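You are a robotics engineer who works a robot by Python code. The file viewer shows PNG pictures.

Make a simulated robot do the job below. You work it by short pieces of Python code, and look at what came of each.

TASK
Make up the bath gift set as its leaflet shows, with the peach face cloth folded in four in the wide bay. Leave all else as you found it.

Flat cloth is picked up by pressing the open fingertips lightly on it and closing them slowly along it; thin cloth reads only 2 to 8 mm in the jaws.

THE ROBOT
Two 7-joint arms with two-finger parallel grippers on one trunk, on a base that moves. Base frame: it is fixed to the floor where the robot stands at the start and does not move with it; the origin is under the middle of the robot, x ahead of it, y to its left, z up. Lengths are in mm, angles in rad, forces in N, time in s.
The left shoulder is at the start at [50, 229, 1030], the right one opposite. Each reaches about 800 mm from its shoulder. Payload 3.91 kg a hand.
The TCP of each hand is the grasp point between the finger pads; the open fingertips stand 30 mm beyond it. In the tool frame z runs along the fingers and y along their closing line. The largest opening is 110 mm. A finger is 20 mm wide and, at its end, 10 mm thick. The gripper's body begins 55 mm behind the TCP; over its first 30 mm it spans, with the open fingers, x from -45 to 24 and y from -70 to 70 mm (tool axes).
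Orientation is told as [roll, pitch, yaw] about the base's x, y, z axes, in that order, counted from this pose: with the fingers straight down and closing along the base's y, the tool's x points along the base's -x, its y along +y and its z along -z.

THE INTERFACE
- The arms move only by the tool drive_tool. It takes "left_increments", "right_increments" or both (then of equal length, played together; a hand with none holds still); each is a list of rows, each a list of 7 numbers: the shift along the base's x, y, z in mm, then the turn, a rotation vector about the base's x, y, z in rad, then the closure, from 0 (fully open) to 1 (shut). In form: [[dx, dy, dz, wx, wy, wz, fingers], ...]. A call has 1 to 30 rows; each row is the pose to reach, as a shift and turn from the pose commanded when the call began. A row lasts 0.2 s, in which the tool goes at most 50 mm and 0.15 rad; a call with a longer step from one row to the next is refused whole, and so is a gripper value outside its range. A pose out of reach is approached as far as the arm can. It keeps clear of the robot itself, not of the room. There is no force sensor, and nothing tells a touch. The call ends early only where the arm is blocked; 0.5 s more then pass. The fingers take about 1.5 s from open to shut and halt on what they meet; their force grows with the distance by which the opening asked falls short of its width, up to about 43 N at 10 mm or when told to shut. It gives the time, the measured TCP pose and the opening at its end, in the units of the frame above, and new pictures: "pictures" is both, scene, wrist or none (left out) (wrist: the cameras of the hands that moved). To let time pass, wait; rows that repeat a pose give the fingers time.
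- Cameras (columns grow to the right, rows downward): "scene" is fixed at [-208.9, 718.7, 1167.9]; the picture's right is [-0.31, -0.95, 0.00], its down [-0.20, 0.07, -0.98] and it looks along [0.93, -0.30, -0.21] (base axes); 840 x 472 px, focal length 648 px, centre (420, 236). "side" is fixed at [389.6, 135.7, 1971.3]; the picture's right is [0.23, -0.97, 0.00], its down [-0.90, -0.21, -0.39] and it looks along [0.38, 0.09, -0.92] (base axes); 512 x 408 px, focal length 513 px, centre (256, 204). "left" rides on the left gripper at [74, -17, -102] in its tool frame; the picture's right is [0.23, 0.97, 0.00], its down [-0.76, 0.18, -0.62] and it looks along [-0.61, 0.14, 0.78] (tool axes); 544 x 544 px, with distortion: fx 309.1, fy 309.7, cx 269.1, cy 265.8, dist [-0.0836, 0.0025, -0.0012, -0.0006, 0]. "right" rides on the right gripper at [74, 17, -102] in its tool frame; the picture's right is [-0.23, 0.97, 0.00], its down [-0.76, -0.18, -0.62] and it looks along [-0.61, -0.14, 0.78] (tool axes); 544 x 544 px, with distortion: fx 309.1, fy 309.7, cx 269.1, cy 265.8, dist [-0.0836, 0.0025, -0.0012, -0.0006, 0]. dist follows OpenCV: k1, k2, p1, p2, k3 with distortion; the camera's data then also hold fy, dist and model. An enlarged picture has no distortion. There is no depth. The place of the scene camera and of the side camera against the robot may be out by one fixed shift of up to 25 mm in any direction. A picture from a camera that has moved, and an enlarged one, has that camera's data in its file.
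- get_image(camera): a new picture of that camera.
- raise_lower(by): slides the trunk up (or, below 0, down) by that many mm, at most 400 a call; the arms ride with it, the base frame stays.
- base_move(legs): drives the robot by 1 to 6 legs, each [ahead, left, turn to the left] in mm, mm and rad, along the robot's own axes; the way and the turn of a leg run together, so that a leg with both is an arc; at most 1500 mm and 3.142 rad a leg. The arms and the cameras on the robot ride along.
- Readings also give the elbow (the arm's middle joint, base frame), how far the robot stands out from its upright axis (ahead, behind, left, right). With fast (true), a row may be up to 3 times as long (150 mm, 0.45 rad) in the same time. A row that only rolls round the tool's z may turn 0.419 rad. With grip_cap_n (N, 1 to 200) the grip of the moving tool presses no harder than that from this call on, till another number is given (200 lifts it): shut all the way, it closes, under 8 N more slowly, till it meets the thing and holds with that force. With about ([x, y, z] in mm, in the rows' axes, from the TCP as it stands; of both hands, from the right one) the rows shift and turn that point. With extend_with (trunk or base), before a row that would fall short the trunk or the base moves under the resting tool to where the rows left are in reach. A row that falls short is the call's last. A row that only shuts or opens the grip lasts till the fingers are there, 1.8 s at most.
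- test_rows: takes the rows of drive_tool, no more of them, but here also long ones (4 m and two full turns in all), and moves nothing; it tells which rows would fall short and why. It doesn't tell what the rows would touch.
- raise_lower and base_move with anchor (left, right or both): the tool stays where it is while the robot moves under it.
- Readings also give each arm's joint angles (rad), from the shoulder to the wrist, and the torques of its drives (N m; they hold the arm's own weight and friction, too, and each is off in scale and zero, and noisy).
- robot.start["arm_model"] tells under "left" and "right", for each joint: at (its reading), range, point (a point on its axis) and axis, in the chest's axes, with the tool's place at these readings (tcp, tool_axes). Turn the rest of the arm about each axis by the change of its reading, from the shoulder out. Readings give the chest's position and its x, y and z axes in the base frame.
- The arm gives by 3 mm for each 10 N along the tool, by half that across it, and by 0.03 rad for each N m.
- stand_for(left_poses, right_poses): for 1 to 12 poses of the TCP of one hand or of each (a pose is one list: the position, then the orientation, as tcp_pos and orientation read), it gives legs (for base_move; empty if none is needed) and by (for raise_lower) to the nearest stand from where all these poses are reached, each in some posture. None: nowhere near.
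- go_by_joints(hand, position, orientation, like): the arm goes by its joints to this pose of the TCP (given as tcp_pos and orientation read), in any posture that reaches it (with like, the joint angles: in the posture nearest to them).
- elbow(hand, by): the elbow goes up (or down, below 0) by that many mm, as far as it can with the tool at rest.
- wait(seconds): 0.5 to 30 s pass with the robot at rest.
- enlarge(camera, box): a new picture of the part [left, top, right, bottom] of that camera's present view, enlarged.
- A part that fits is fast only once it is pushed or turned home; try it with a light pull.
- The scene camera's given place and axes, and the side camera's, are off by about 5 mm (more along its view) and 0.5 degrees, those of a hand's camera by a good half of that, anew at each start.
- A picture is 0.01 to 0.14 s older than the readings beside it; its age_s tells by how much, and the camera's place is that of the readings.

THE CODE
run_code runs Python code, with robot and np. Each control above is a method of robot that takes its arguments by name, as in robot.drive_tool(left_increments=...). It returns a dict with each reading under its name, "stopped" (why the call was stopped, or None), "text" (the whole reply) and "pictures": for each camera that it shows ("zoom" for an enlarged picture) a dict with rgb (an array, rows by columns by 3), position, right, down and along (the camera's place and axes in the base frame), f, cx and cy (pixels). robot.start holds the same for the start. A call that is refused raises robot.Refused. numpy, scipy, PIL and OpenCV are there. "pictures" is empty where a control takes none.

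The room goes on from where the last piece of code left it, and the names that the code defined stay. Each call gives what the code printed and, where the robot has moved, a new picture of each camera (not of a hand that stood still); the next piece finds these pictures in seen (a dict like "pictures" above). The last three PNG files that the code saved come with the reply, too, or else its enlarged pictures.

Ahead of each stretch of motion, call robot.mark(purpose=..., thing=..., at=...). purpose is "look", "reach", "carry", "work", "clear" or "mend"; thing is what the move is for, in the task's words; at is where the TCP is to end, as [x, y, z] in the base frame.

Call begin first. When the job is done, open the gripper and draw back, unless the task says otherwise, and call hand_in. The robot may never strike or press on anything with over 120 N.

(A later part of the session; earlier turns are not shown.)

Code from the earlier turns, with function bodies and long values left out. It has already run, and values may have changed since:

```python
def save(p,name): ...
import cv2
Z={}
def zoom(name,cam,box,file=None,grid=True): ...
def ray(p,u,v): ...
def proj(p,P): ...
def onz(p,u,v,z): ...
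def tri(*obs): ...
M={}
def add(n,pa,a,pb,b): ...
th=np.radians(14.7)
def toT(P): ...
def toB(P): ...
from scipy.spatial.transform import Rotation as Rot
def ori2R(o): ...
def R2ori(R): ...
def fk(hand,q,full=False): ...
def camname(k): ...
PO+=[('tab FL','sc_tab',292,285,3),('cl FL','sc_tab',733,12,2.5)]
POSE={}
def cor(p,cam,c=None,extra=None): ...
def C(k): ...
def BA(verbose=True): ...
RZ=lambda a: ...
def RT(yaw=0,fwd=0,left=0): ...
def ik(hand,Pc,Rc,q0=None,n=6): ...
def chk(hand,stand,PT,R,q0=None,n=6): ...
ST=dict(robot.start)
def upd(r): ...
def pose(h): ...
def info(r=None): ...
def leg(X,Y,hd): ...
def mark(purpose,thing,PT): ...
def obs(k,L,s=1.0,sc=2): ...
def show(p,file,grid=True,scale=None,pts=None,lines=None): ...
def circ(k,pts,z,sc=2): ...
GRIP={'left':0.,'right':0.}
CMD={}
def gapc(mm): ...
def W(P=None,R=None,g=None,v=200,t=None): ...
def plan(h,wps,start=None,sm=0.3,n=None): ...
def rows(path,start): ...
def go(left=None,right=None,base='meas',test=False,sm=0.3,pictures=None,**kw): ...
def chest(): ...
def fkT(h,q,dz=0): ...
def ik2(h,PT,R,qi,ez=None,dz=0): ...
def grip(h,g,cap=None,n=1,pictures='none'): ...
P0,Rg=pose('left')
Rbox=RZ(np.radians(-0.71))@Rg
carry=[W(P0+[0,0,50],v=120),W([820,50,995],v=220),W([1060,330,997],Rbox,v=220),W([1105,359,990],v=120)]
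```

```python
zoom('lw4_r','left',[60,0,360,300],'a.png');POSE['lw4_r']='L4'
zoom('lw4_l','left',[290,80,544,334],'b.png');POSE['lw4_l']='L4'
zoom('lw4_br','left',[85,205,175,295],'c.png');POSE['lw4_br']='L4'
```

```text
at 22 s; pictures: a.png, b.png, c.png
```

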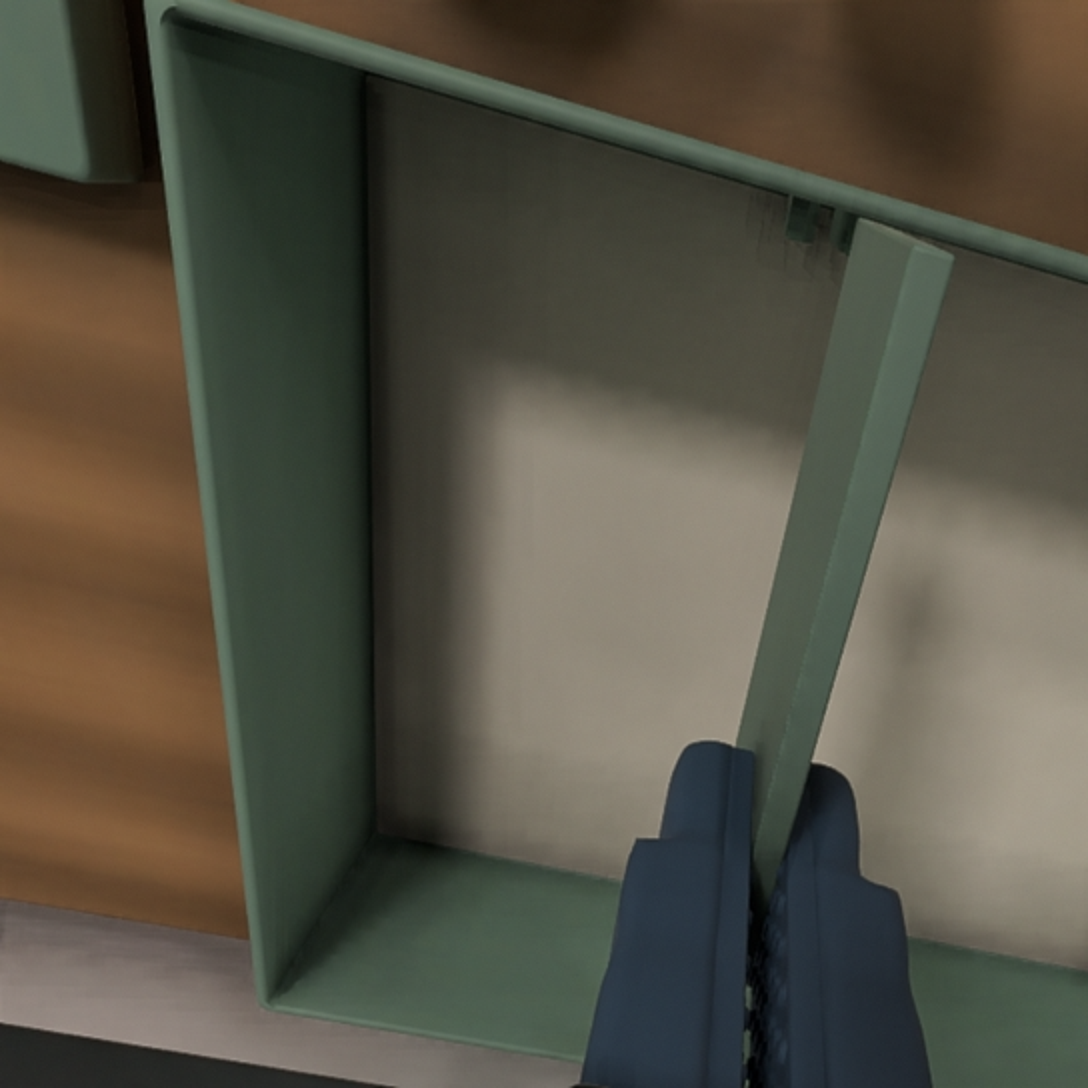

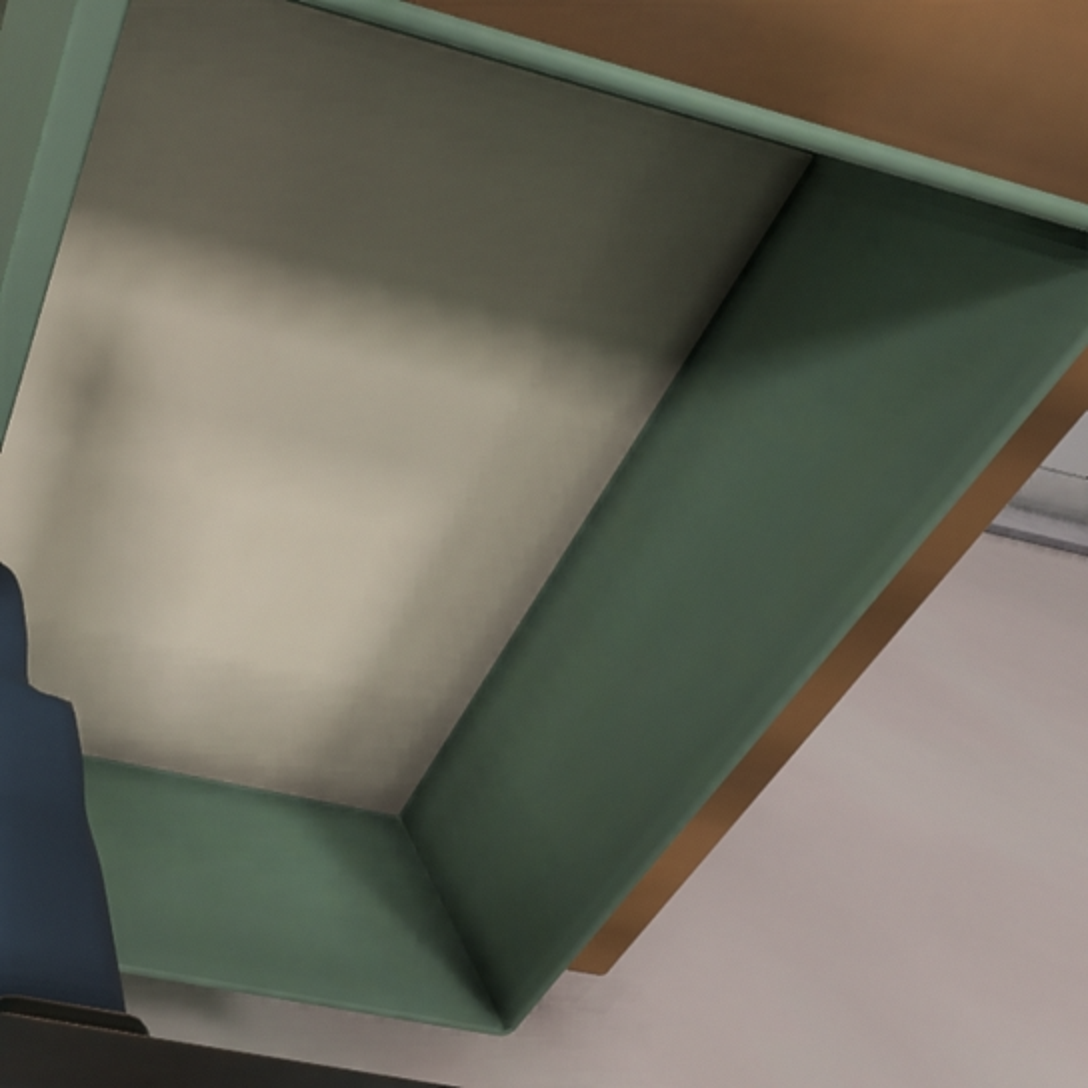

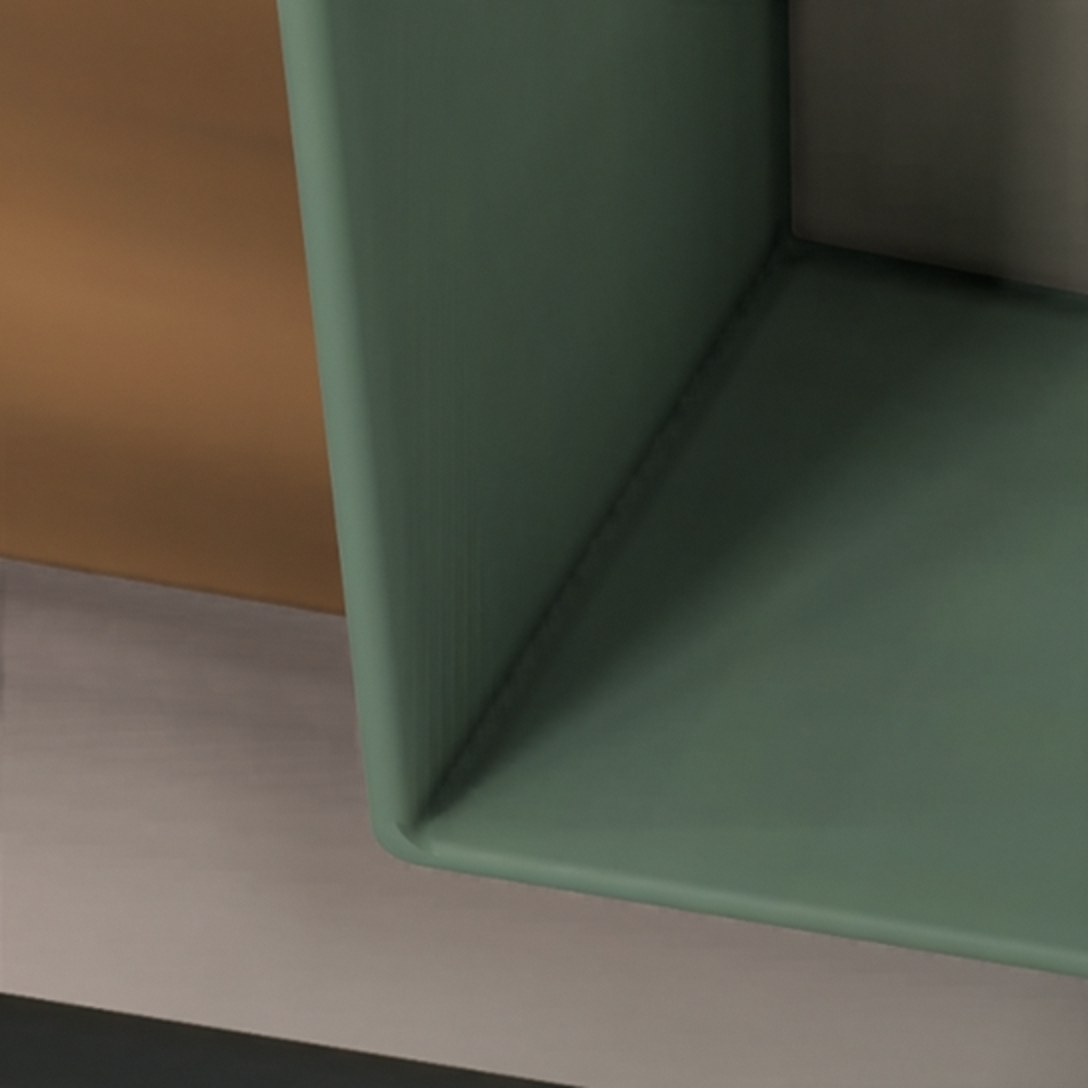

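```python
def newpt(n,L):
    X,e=tri(*[(C(k),u/sc,v/sc) for k,u,v,sc,s in L]); M[n]=X
    for k,u,v,sc,s in L: PO.append((n,k,u/sc,v/sc,s))
newpt('d4 nt',[('lw4_dn',712,538,2,3),('sd4',314,496,2,1),('sc4',477,106,1,1.5)])
newpt('d4 nb',[('lw4_dn',525,447,2,3),('sd4',398,657,2,1),('sc4',488,345,1,1.5)])
newpt('floor BL',[('lw4_l',402,816,2,1.5),('sd_box',210,237,2,1)])
obs('lw4_l',[('box BL',512,1036)],2);obs('lw4_r',[('box BR',262,1008),('box FR',143,-8)],2.5)
BA()
for n in ['d4 nt','d4 nb','floor BL','box FL','box FR','box BL','box BR','rib L','rib R','div near top','div far top','div near bot','ins FL','ins FR','ins BL','ins BR']: print(n,toT(M[n]))
zr=M['box FR'][2];zf=M['floor BL'][2]
def T_(k,u,v,z,sc=2): return toT(onz(C(k),u/sc,v/sc,z))
print('floor',T_('lw4_r',366,74,zf),T_('lw4_r',376,833,zf),T_('lw4_l',815,155,zf),T_('lw4_l',402,816,zf))
print('front wall outer',T_('lw4_dn',0,207,zr-1),T_('lw4_dn',1088,524,zr-1),'inner',T_('lw4_dn',0,283,zr-1),T_('lw4_dn',1088,600,zr-1))
zb=M['rib R'][2]
print('near rib R top',T_('lw4_dn',280,497,zb),T_('lw4_dn',360,513,zb),'L rib foot',T_('lw4_dn',422,410,zf),'R rib foot',T_('lw4_dn',383,400,zf))
print('far rib feet',[T_('sd4',u,269,zf) for u in (535,553,572,591)])
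def onX(k,u,v,X,sc=1):
    o,d=ray(C(k),u/sc,v/sc);o=toT(o);d=toT(d);return o+d*(X-o[0])/d[0]
xf=toT(M['d4 nb'])[0]+178
print('div far',onX('sc4',294,38,xf),onX('sc4',305.5,249,xf),'slot',onX('sc4',317,380,1208),onX('sc4',331,380,1208))
print('side: div right face bottom edge',T_('sd4',407,657,M['d4 nb'][2]),T_('sd4',464,165,M['d4 nb'][2]))
print(pose('left')[0])
```

```text
scene [ 11.8  -3.1 -15.1  -4.6   3.8  -3.7]
side [ 13.   -1.1 -21.5   3.6   2.3   1.6]
left [ 1.9 -0.2  0.9 -2.4 -2.2 -4.7]
right [-0.1 -0.3 -0.4  1.6 -1.2  1.7]
L1 [ 0.7 -0.9  0.2 -1.  -0.8  0.2]
L2 [ 0.4  0.1 -0.3  0.2 -0.   0.1]
L3 [-0.8  0.6  0.1  0.4  0.1  0.4]
L4 [ 0.   0.6 -0.2 -0.1  0.3 -0.7]
R1 [-0.   0.1  0.   0.2  0.1 -0.3]
d4 nt [1035.2  361.1  985.8]
d4 nb [1034.9  361.   914.1]
floor BL [1212.   528.3  828.5]
box FL [1034.5  534.5  904.4]
box FR [1032.2  260.2  904.1]
box BL [1217.3  532.9  904.4]
box BR [1215.2  259.1  904.4]
rib L [1213.1  361.5  879.2]
rib R [1212.8  349.9  879.6]
div near top [ 657.8 -185.5  897.1]
div far top [ 835.7 -184.9  897.3]
div near bot [ 657.8 -185.6  825.7]
ins FL [718.5 -23.2 844.1]
ins FR [ 719.1 -108.2  844. ]
ins BL [896.3 -22.2 844. ]
ins BR [ 896.3 -108.1  844.1]
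floor [1034.9  265.4  828.5] [1209.7  263.6  828.5] [1037.1  528.7  828.5] [1212.   528.3  828.5]
front wall outer [1031.5  333.8  903.1] [1031.8  391.2  903.1] inner [1034.4  334.3  903.1] [1034.8  392.5  903.1]
near rib R top [1040.6  350.3  879.6] [1040.3  355.   879.6] L rib foot [1035.2  359.9  828.5] R rib foot [1035.2  357.   828.5]
far rib feet [array([1205.5,  362.3,  828.5]), array([1205.3,  357.4,  828.5]), array([1205.2,  352.3,  828.5]), array([1205. ,  347.2,  828.5])]
div far [1212.9  358.3  985. ] [1212.9  358.4  913.6] slot [1208.   358.5  869.3] [1208.   353.7  868.8]
side: div right face bottom edge [1034.9  359.2  914.1] [1177.7  357.1  914.1]
[1106.2  360.6  989.3]
at 22 s; pictures: none, as the robot has not moved
```

```python
PO[:]=[o for o in PO if o[0]!='floor BL']
P,R=pose('left')
Tdiv=P+[0.5,-3.1,0]; Rdiv=RZ(np.radians(0.35))@R
r=go([W(Tdiv+[0,0,-7],Rdiv,v=20,t=0.5)],pictures='none')
zoom('lw5_dn','left',[250,5,350,105],'a.png')
zoom('sc5','scene',[190,185,335,267],'b.png')
```

```text
t 22.7 base T [403.  187.3] -58.6 chest z 1065.7 out [422.0, 295.0, 740.0, 526.0]
left [1107.3  355.1  982. ] z [-0.008, -0.004, -1.0] yaw -0.20 gap 3.1 q [  68.  109.  -58.   76.   94. -103.   29.] elb [ 841.7  479.6 1109.8]
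right [ 401.4 -249.8 1090.5] z [0.001, -0.0, -1.0] yaw -58.87 gap 109.9 q [ 125.   53.  -92.  108.  -61.  107. -120.] elb [ 119.9 -237.6 1183.3]
at 23 s; pictures: scene, left, side, a.png, b.png
```

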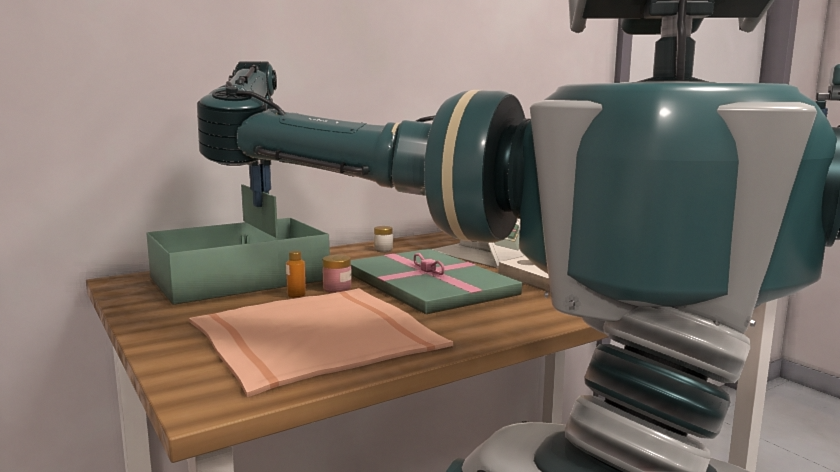

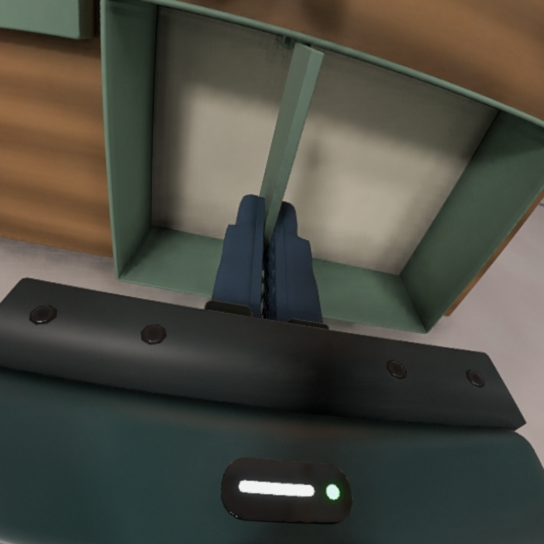

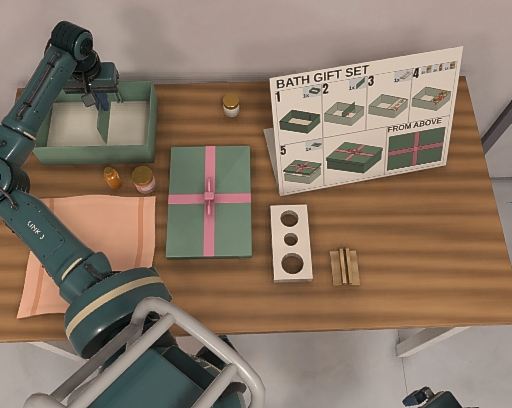

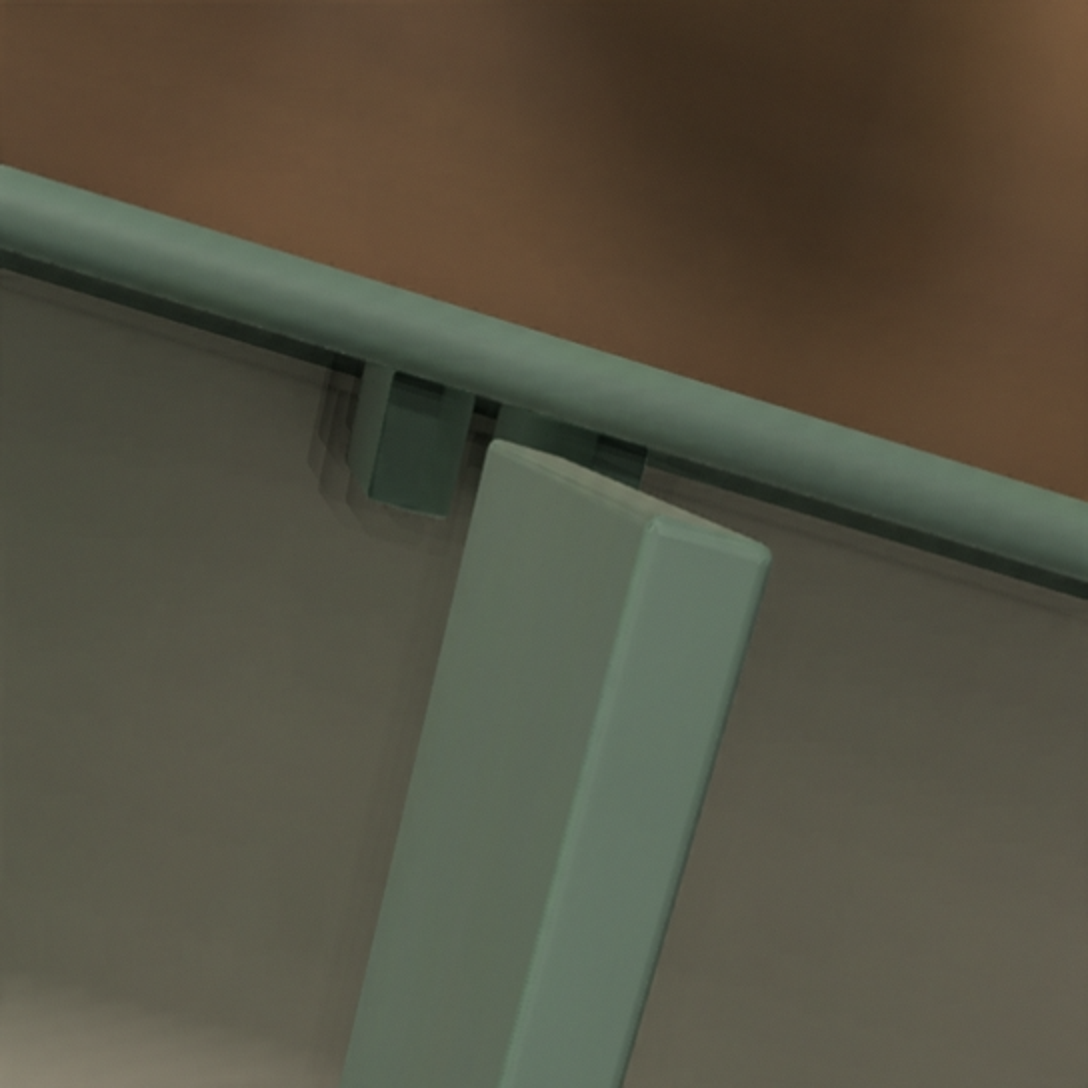

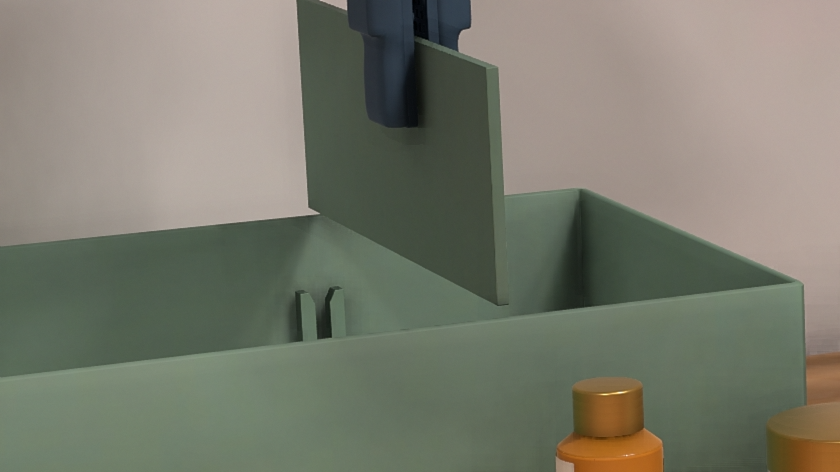

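```python
POSE['lw5_dn']='L5'
P,R=pose('left')
zb_=toT(M['d4 nb'])[2]-7.3
print('div nb',T_('lw5_dn',525,447,zb_),'rib R top',T_('lw5_dn',370,495,zb),T_('lw5_dn',445,517,zb),'inner wall',T_('lw5_dn',0,250,zr-1),T_('lw5_dn',1088,580,zr-1))
print('div far',onX('sc5',313.5,208,1213.5),'near',onX('sc5',503,304,1035.5),'slot',onX('sc5',317,322,1208),onX('sc5',331,322,1208))
```

```text
div nb [1035.8  354.6  906.8] rib R top [1040.1  348.9  879.6] [1040.1  353.3  879.6] inner wall [1034.3  328.2  903.1] [1034.6  384.3  903.1]
div far [1213.5  355.8  907.6] near [1035.5  356.5  908.4] slot [1208.   358.5  869.5] [1208.   353.7  868.9]
at 23 s; pictures: none, as the robot has not moved
```

```python
def rel(h,d,rv=(0,0,0),T=None,v=40,g=None,pictures='none',**kw):
    P,R=CMD[h] if h in CMD else pose(h)
    R2=RZ(th)@Rot.from_rotvec(np.radians(rv)).as_matrix()@RZ(-th)@R
    return go(**{h:[W(P+np.array(d,float),R2,g,v=v,t=T)]},base='cmd',pictures=pictures,**kw)
r=rel('left',[-0.4,0.8,-24],(0,-0.15,-0.2),v=30)
zoom('lw6_dn','left',[250,5,350,105],'a.png')
zoom('sc6','scene',[190,185,335,267],'b.png')
zoom('sd6','side',[70,75,160,160],'c.png')
```

```text
t 24.3 base T [403.  187.3] -58.6 chest z 1065.7 out [422.0, 295.0, 741.0, 526.0]
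left [1106.   358.4  958.3] z [-0.008, -0.004, -1.0] yaw -0.32 gap 3.1 q [ 68. 110. -63.  78.  96. -98.  29.] elb [ 834.4  486.3 1107.9]
right [ 401.3 -249.8 1090.5] z [0.001, -0.0, -1.0] yaw -58.87 gap 109.9 q [ 125.   53.  -92.  108.  -61.  107. -120.] elb [ 119.9 -237.6 1183.3]
at 24 s; pictures: scene, left, side, a.png, b.png, c.png
```

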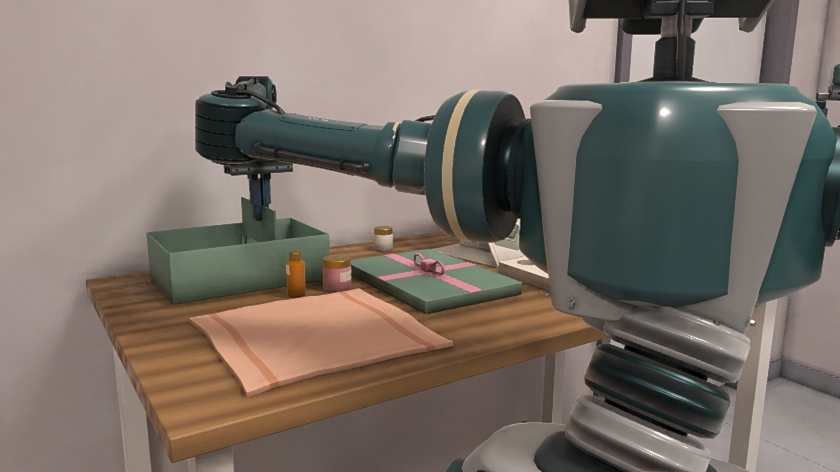

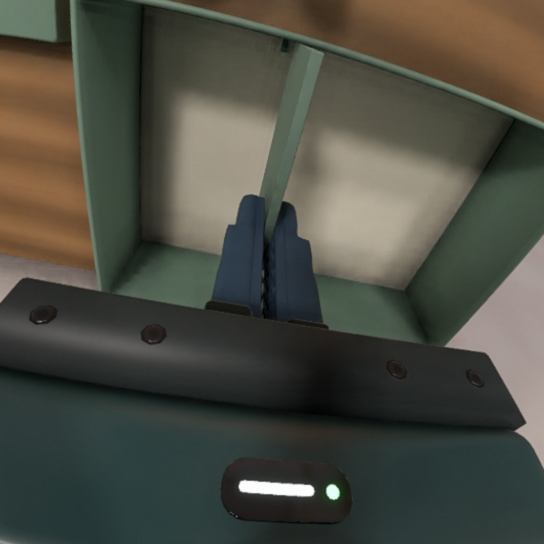

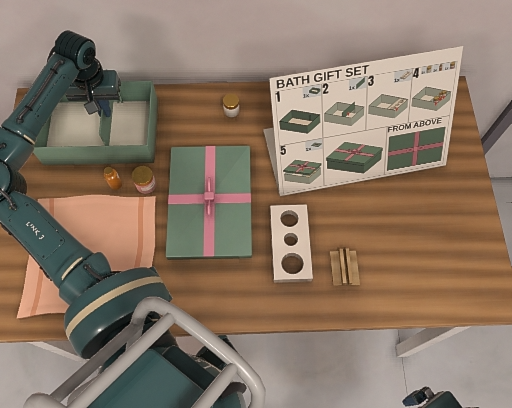

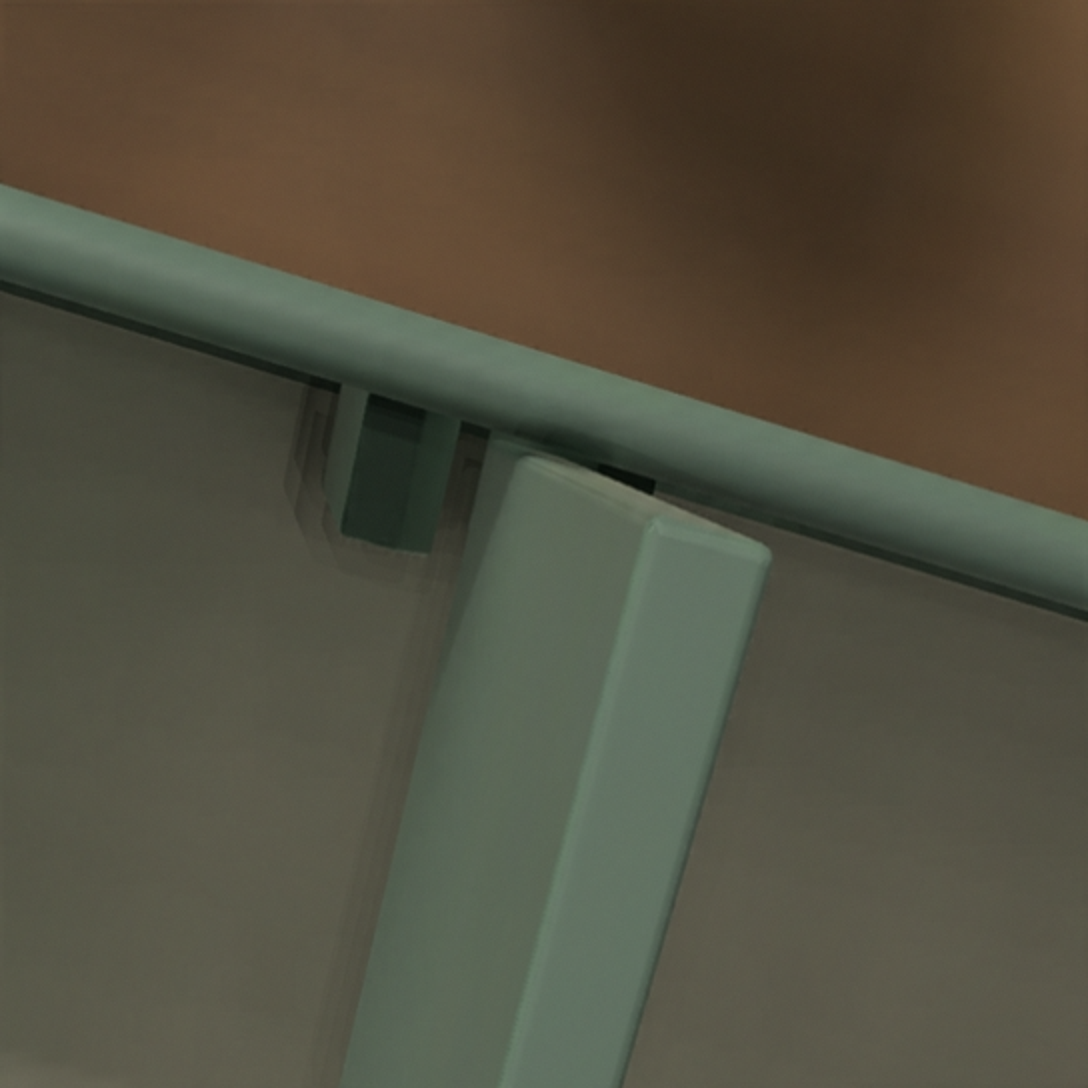

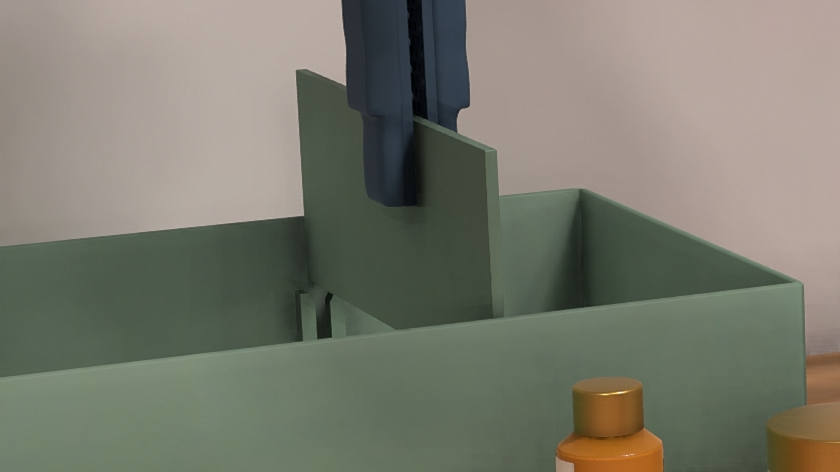

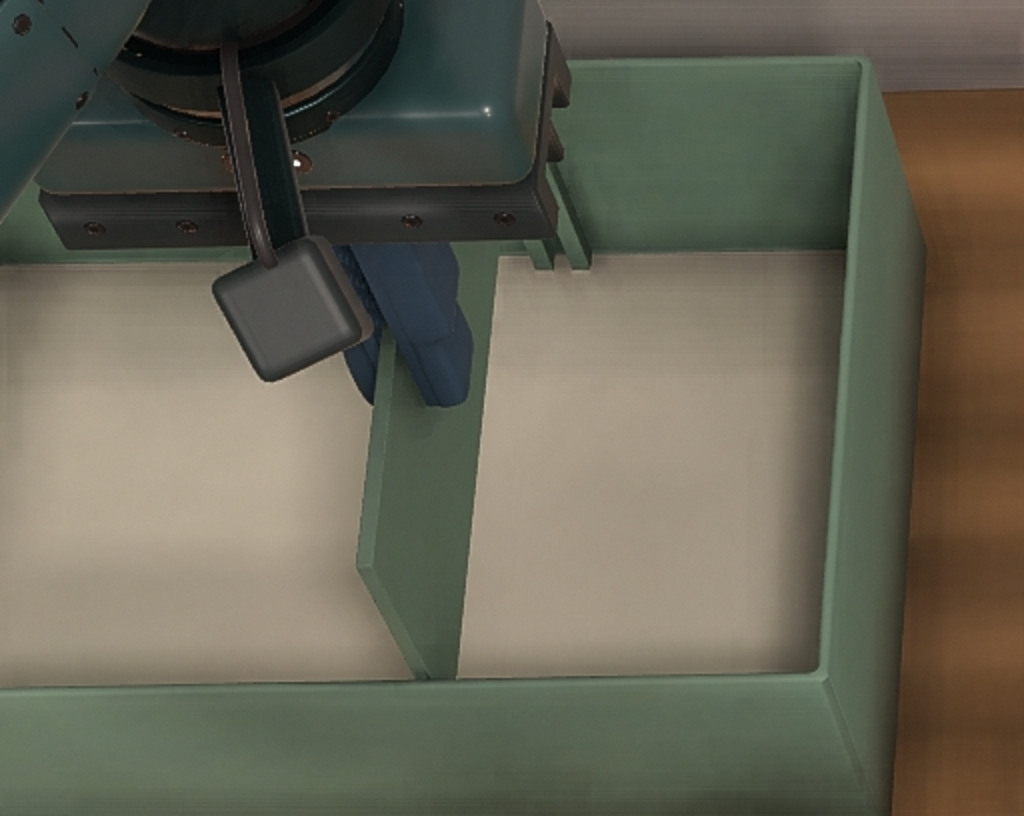

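```python
mark('carry','divider',[1106,358,898.5])
r=rel('left',[0,-0.3,-57],v=40)
zoom('lw7_dn','left',[250,5,350,105],'a.png')
zoom('sc7','scene',[190,185,335,267],'b.png')
zoom('sd7','side',[70,75,160,160],'c.png')
print(ST['left_joint torques'])
```

```text
t 26.4 base T [403.  187.3] -58.6 chest z 1065.7 out [422.0, 295.0, 739.0, 526.0]
left [1105.2  356.9  900.2] z [0.001, -0.006, -1.0] yaw -0.26 gap 3.1 q [ 68. 111. -74.  81.  99. -87.  29.] elb [ 835.8  487.7 1106.5]
right [ 401.3 -249.8 1090.5] z [0.001, -0.0, -1.0] yaw -58.87 gap 109.9 q [ 125.   53.  -92.  108.  -61.  107. -120.] elb [ 119.9 -237.6 1183.3]
[1.71, 5.67, 6.03, -0.49, 0.16, 0.12, 0.04]
at 26 s; pictures: scene, left, side, a.png, b.png, c.png
```

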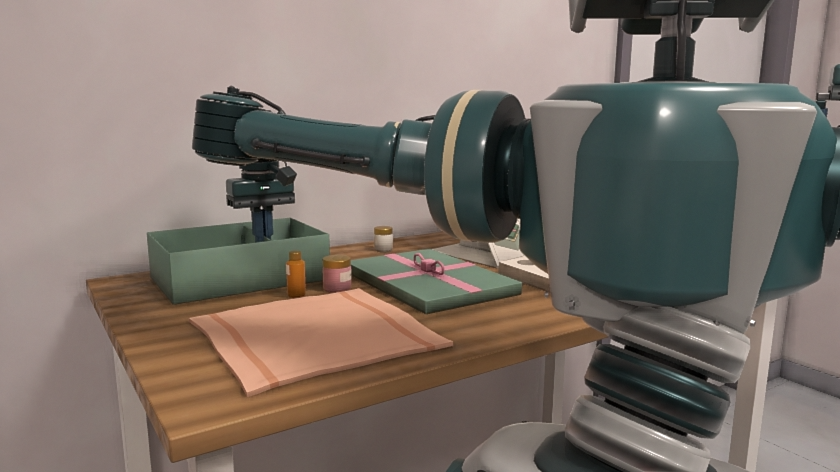

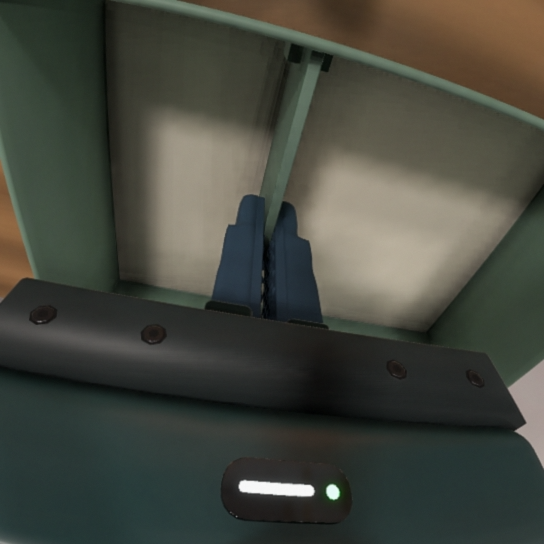

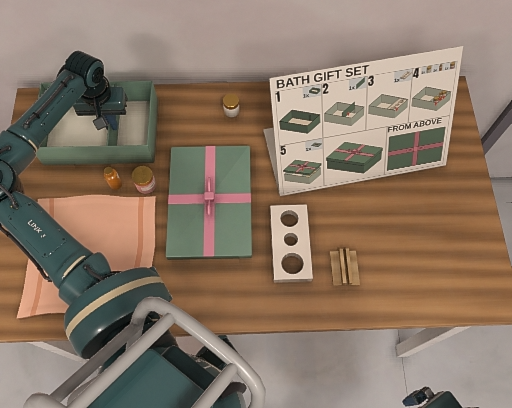

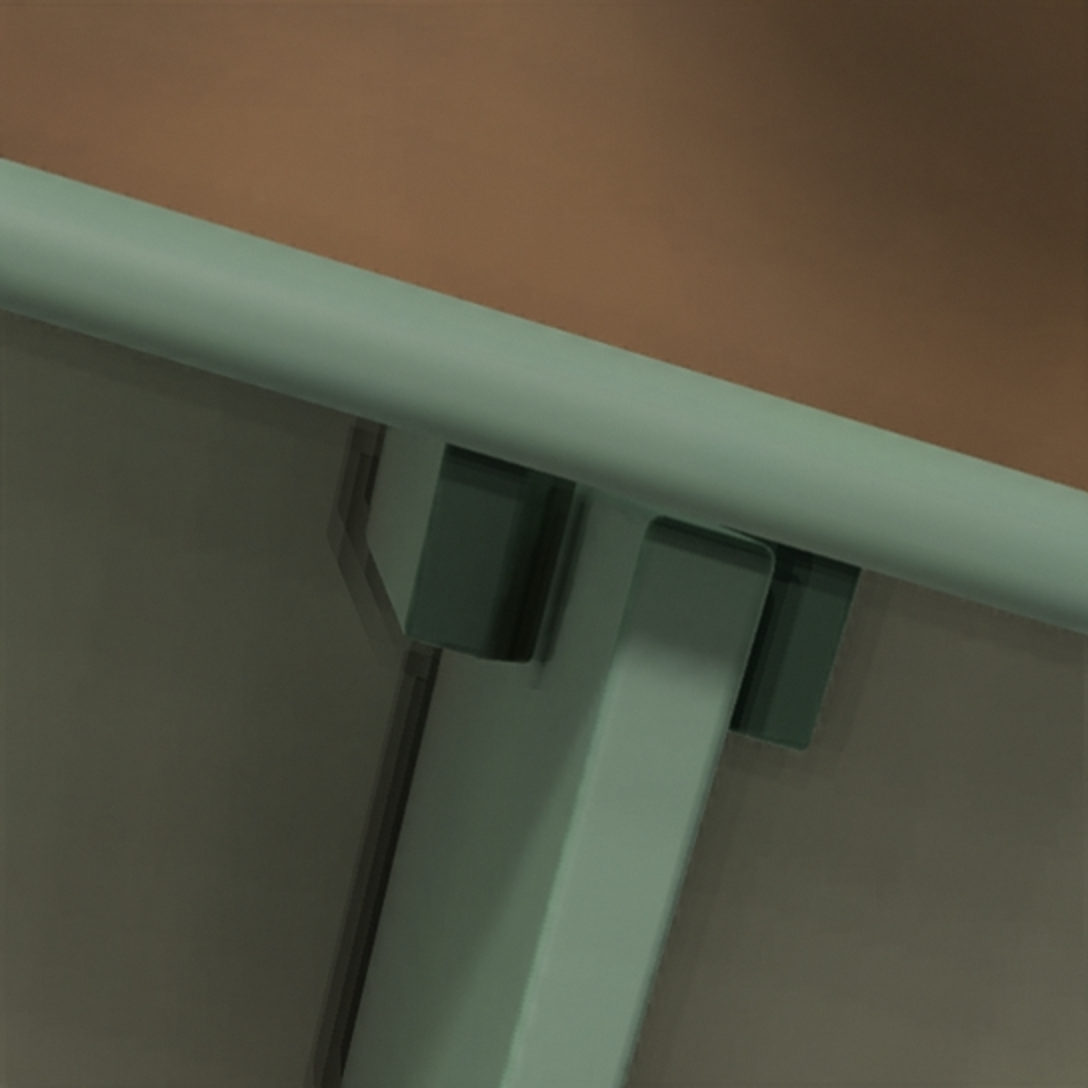

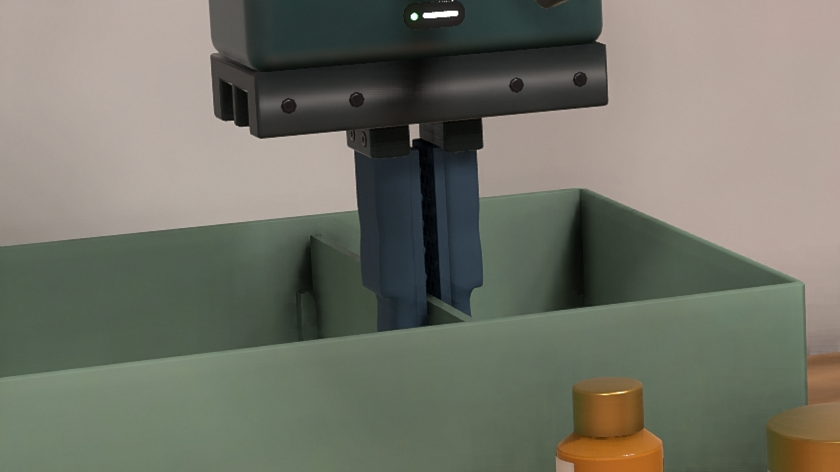

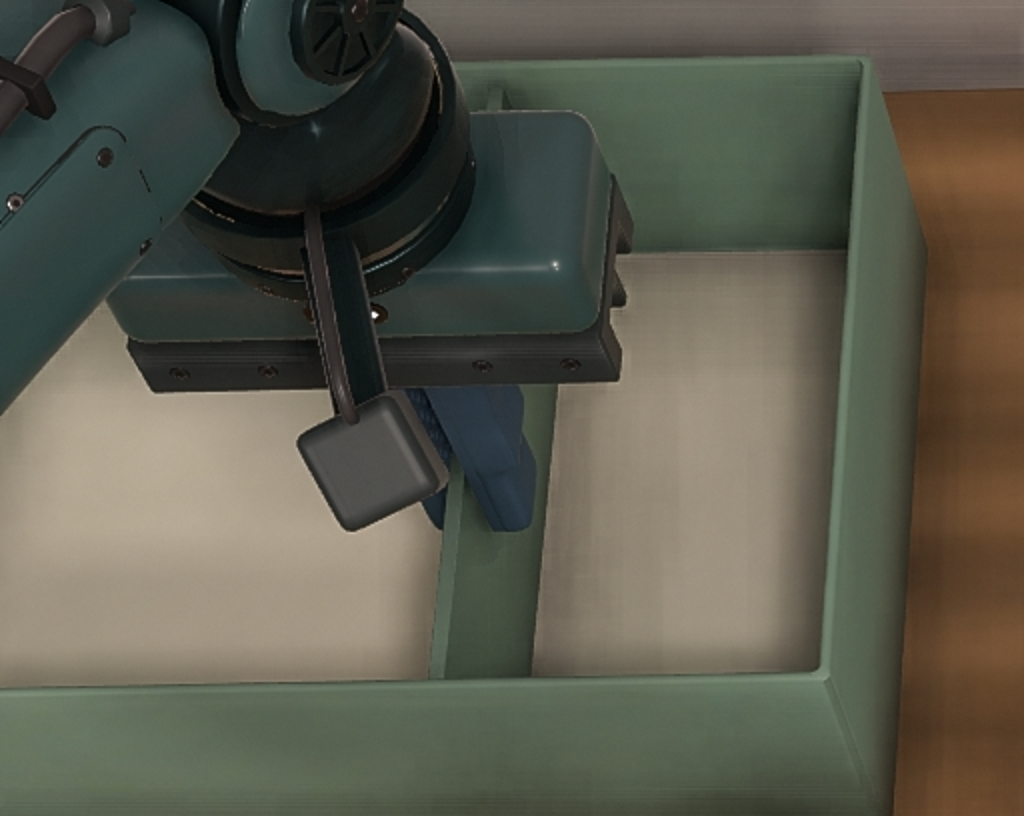

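```python
mark('work','divider',[1105.5,357,898.5])
r=rel('left',[0,0,-5],v=12)
print(ST['left_joint torques'])
zoom('lw8_dn','left',[250,5,350,105],'a.png')
zoom('sc8','scene',[190,185,335,267],'b.png')
print(onX('sc7',316,236,1213),)
```

```text
t 27.4 base T [403.1 187.2] -58.6 chest z 1066.1 out [421.0, 295.0, 739.0, 526.0]
left [1105.7  357.   899.8] z [0.002, -0.008, -1.0] yaw -0.38 gap 3.1 q [ 68. 111. -74.  81.  99. -86.  29.] elb [ 835.8  487.7 1106.5]
right [ 401.2 -249.8 1090.5] z [0.001, -0.0, -1.0] yaw -58.87 gap 109.9 q [ 125.   53.  -92.  108.  -61.  107. -120.] elb [ 119.9 -237.6 1183.3]
[0.2, 4.77, 4.34, 0.08, 0.45, -0.32, 0.12]
[1213.   355.7  898. ]
at 27 s; pictures: scene, side, a.png, b.png
```

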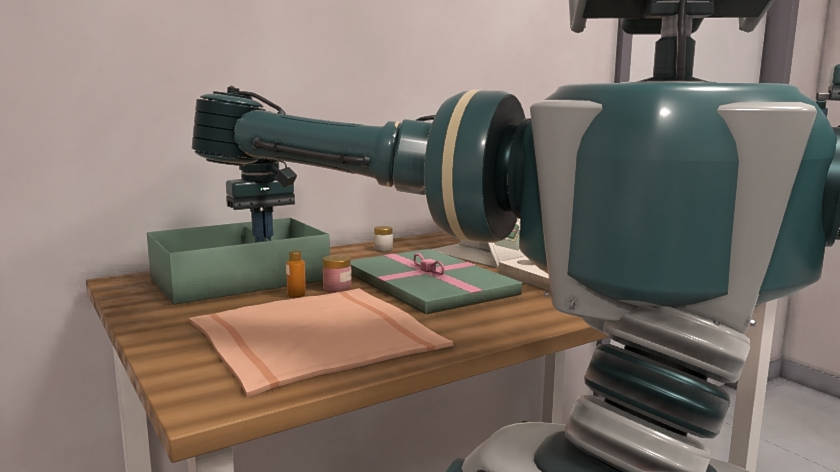

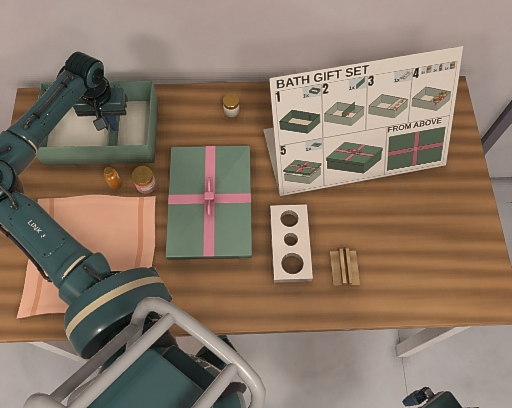

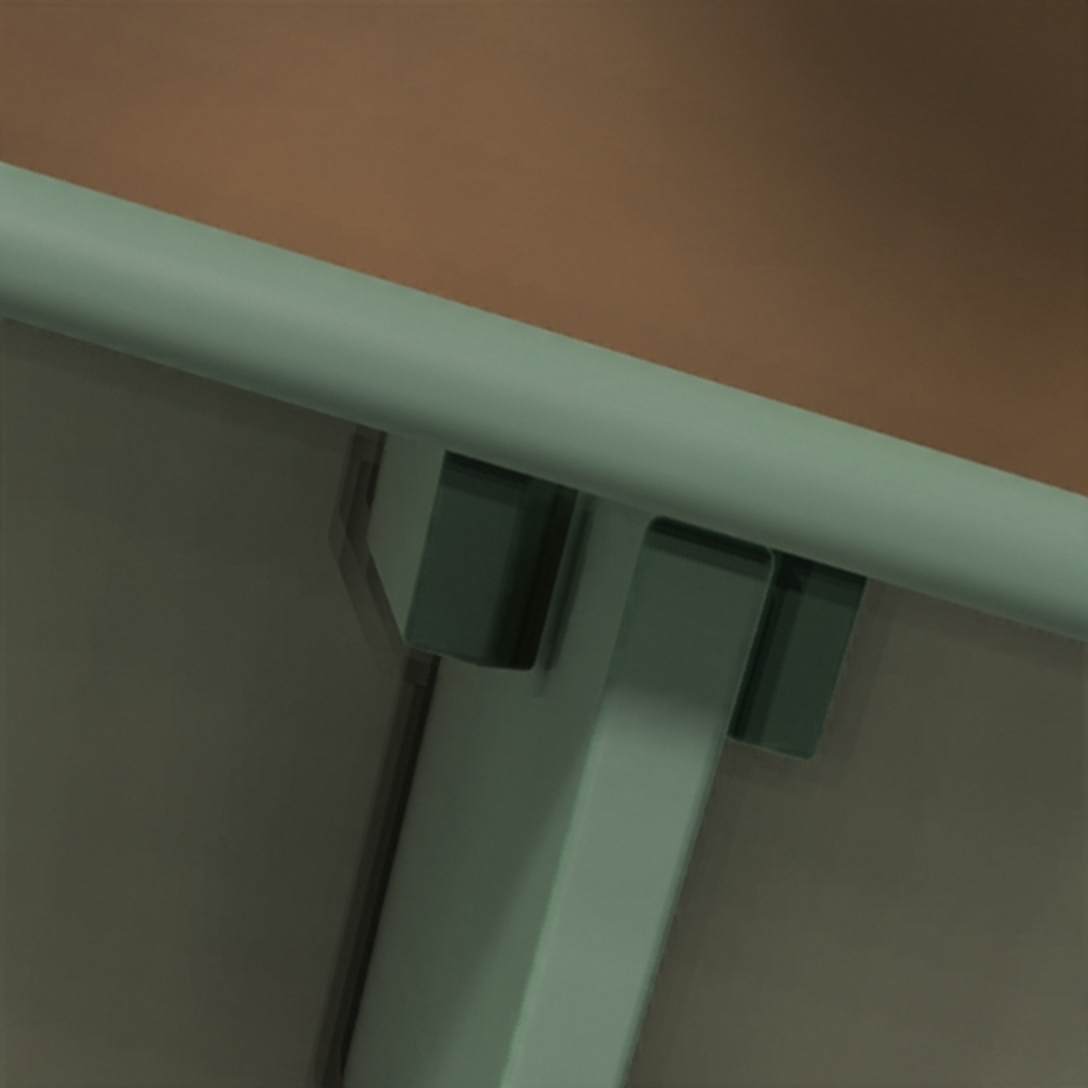

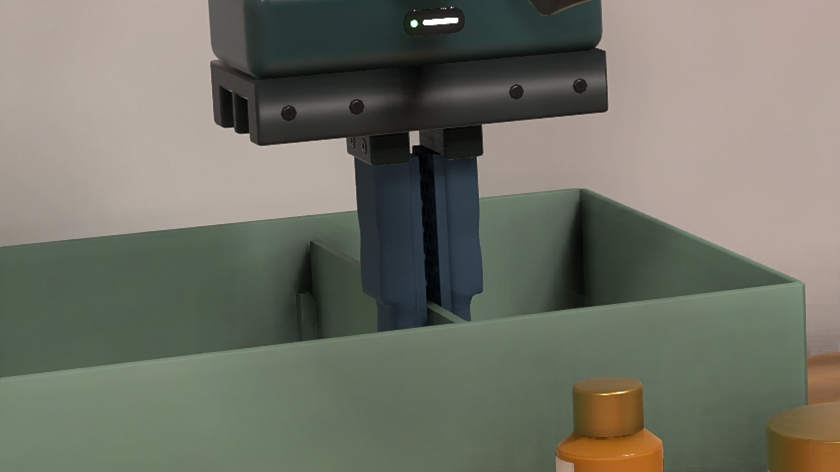

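```python
def shift(a,b,box):
    x0,y0,x1,y1=box
    A=a['rgb'].astype(np.float32).mean(2)[y0:y1,x0:x1];B=b['rgb'].astype(np.float32).mean(2)[y0:y1,x0:x1]
    w=np.eye(2,3,dtype=np.float32)
    try: cv2.findTransformECC(A,B,w,cv2.MOTION_TRANSLATION,(3,100,1e-5),None,5)
    except Exception as e: return None
    return np.round(w[:,2],2).tolist()
r=rel('left',[0,0,-3.5],v=12); print(ST['left_joint torques'])
zoom('sc9','scene',[190,185,335,267],'a.png')
print('divider',shift(Z['sc8'],Z['sc9'],(300,225,350,270)),'box',shift(Z['sc8'],Z['sc9'],(740,250,830,320)))
r=rel('left',[0,0,9],v=15); print(ST['left_joint torques'])
zoom('sc10','scene',[190,185,335,267],'b.png')
print('divider',shift(Z['sc8'],Z['sc10'],(300,225,350,270)),'box',shift(Z['sc8'],Z['sc10'],(740,250,830,320)))
```

```text
t 28.1 base T [403.  187.3] -58.6 chest z 1066.1 out [421.0, 295.0, 740.0, 527.0]
left [1105.9  357.3  899.3] z [-0.004, -0.009, -1.0] yaw -0.20 gap 3.1 q [ 67. 111. -74.  80.  99. -86.  29.] elb [ 835.2  486.9 1107.2]
right [ 400.6 -250.  1090.3] z [0.003, 0.001, -1.0] yaw -58.87 gap 109.9 q [ 125.   53.  -92.  108.  -61.  107. -120.] elb [ 119.9 -237.6 1183.3]
[-0.99, 3.23, 2.31, -0.41, 0.13, 0.05, 0.03]
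divider [-0.7699999809265137, 3.4100000858306885] box [0.03999999910593033, 0.07999999821186066]
t 29.4 base T [403.  187.3] -58.6 chest z 1066.0 out [422.0, 295.0, 739.0, 526.0]
left [1105.5  357.7  901.7] z [0.001, -0.005, -1.0] yaw -0.26 gap 3.1 q [ 67. 111. -73.  81.  99. -87.  29.] elb [ 834.9  491.2 1108. ]
right [ 401.3 -249.8 1090.7] z [0.001, -0.0, -1.0] yaw -58.87 gap 109.9 q [ 125.   53.  -92.  108.  -61.  107. -120.] elb [ 119.9 -237.6 1183.3]
[1.1, 5.51, 5.98, -1.3, 0.14, -0.14, 0.03]
divider [-0.6200000047683716, -8.1899995803833] box [0.10999999940395355, 0.0]
at 29 s; pictures: scene, left, side, a.png, b.png
```

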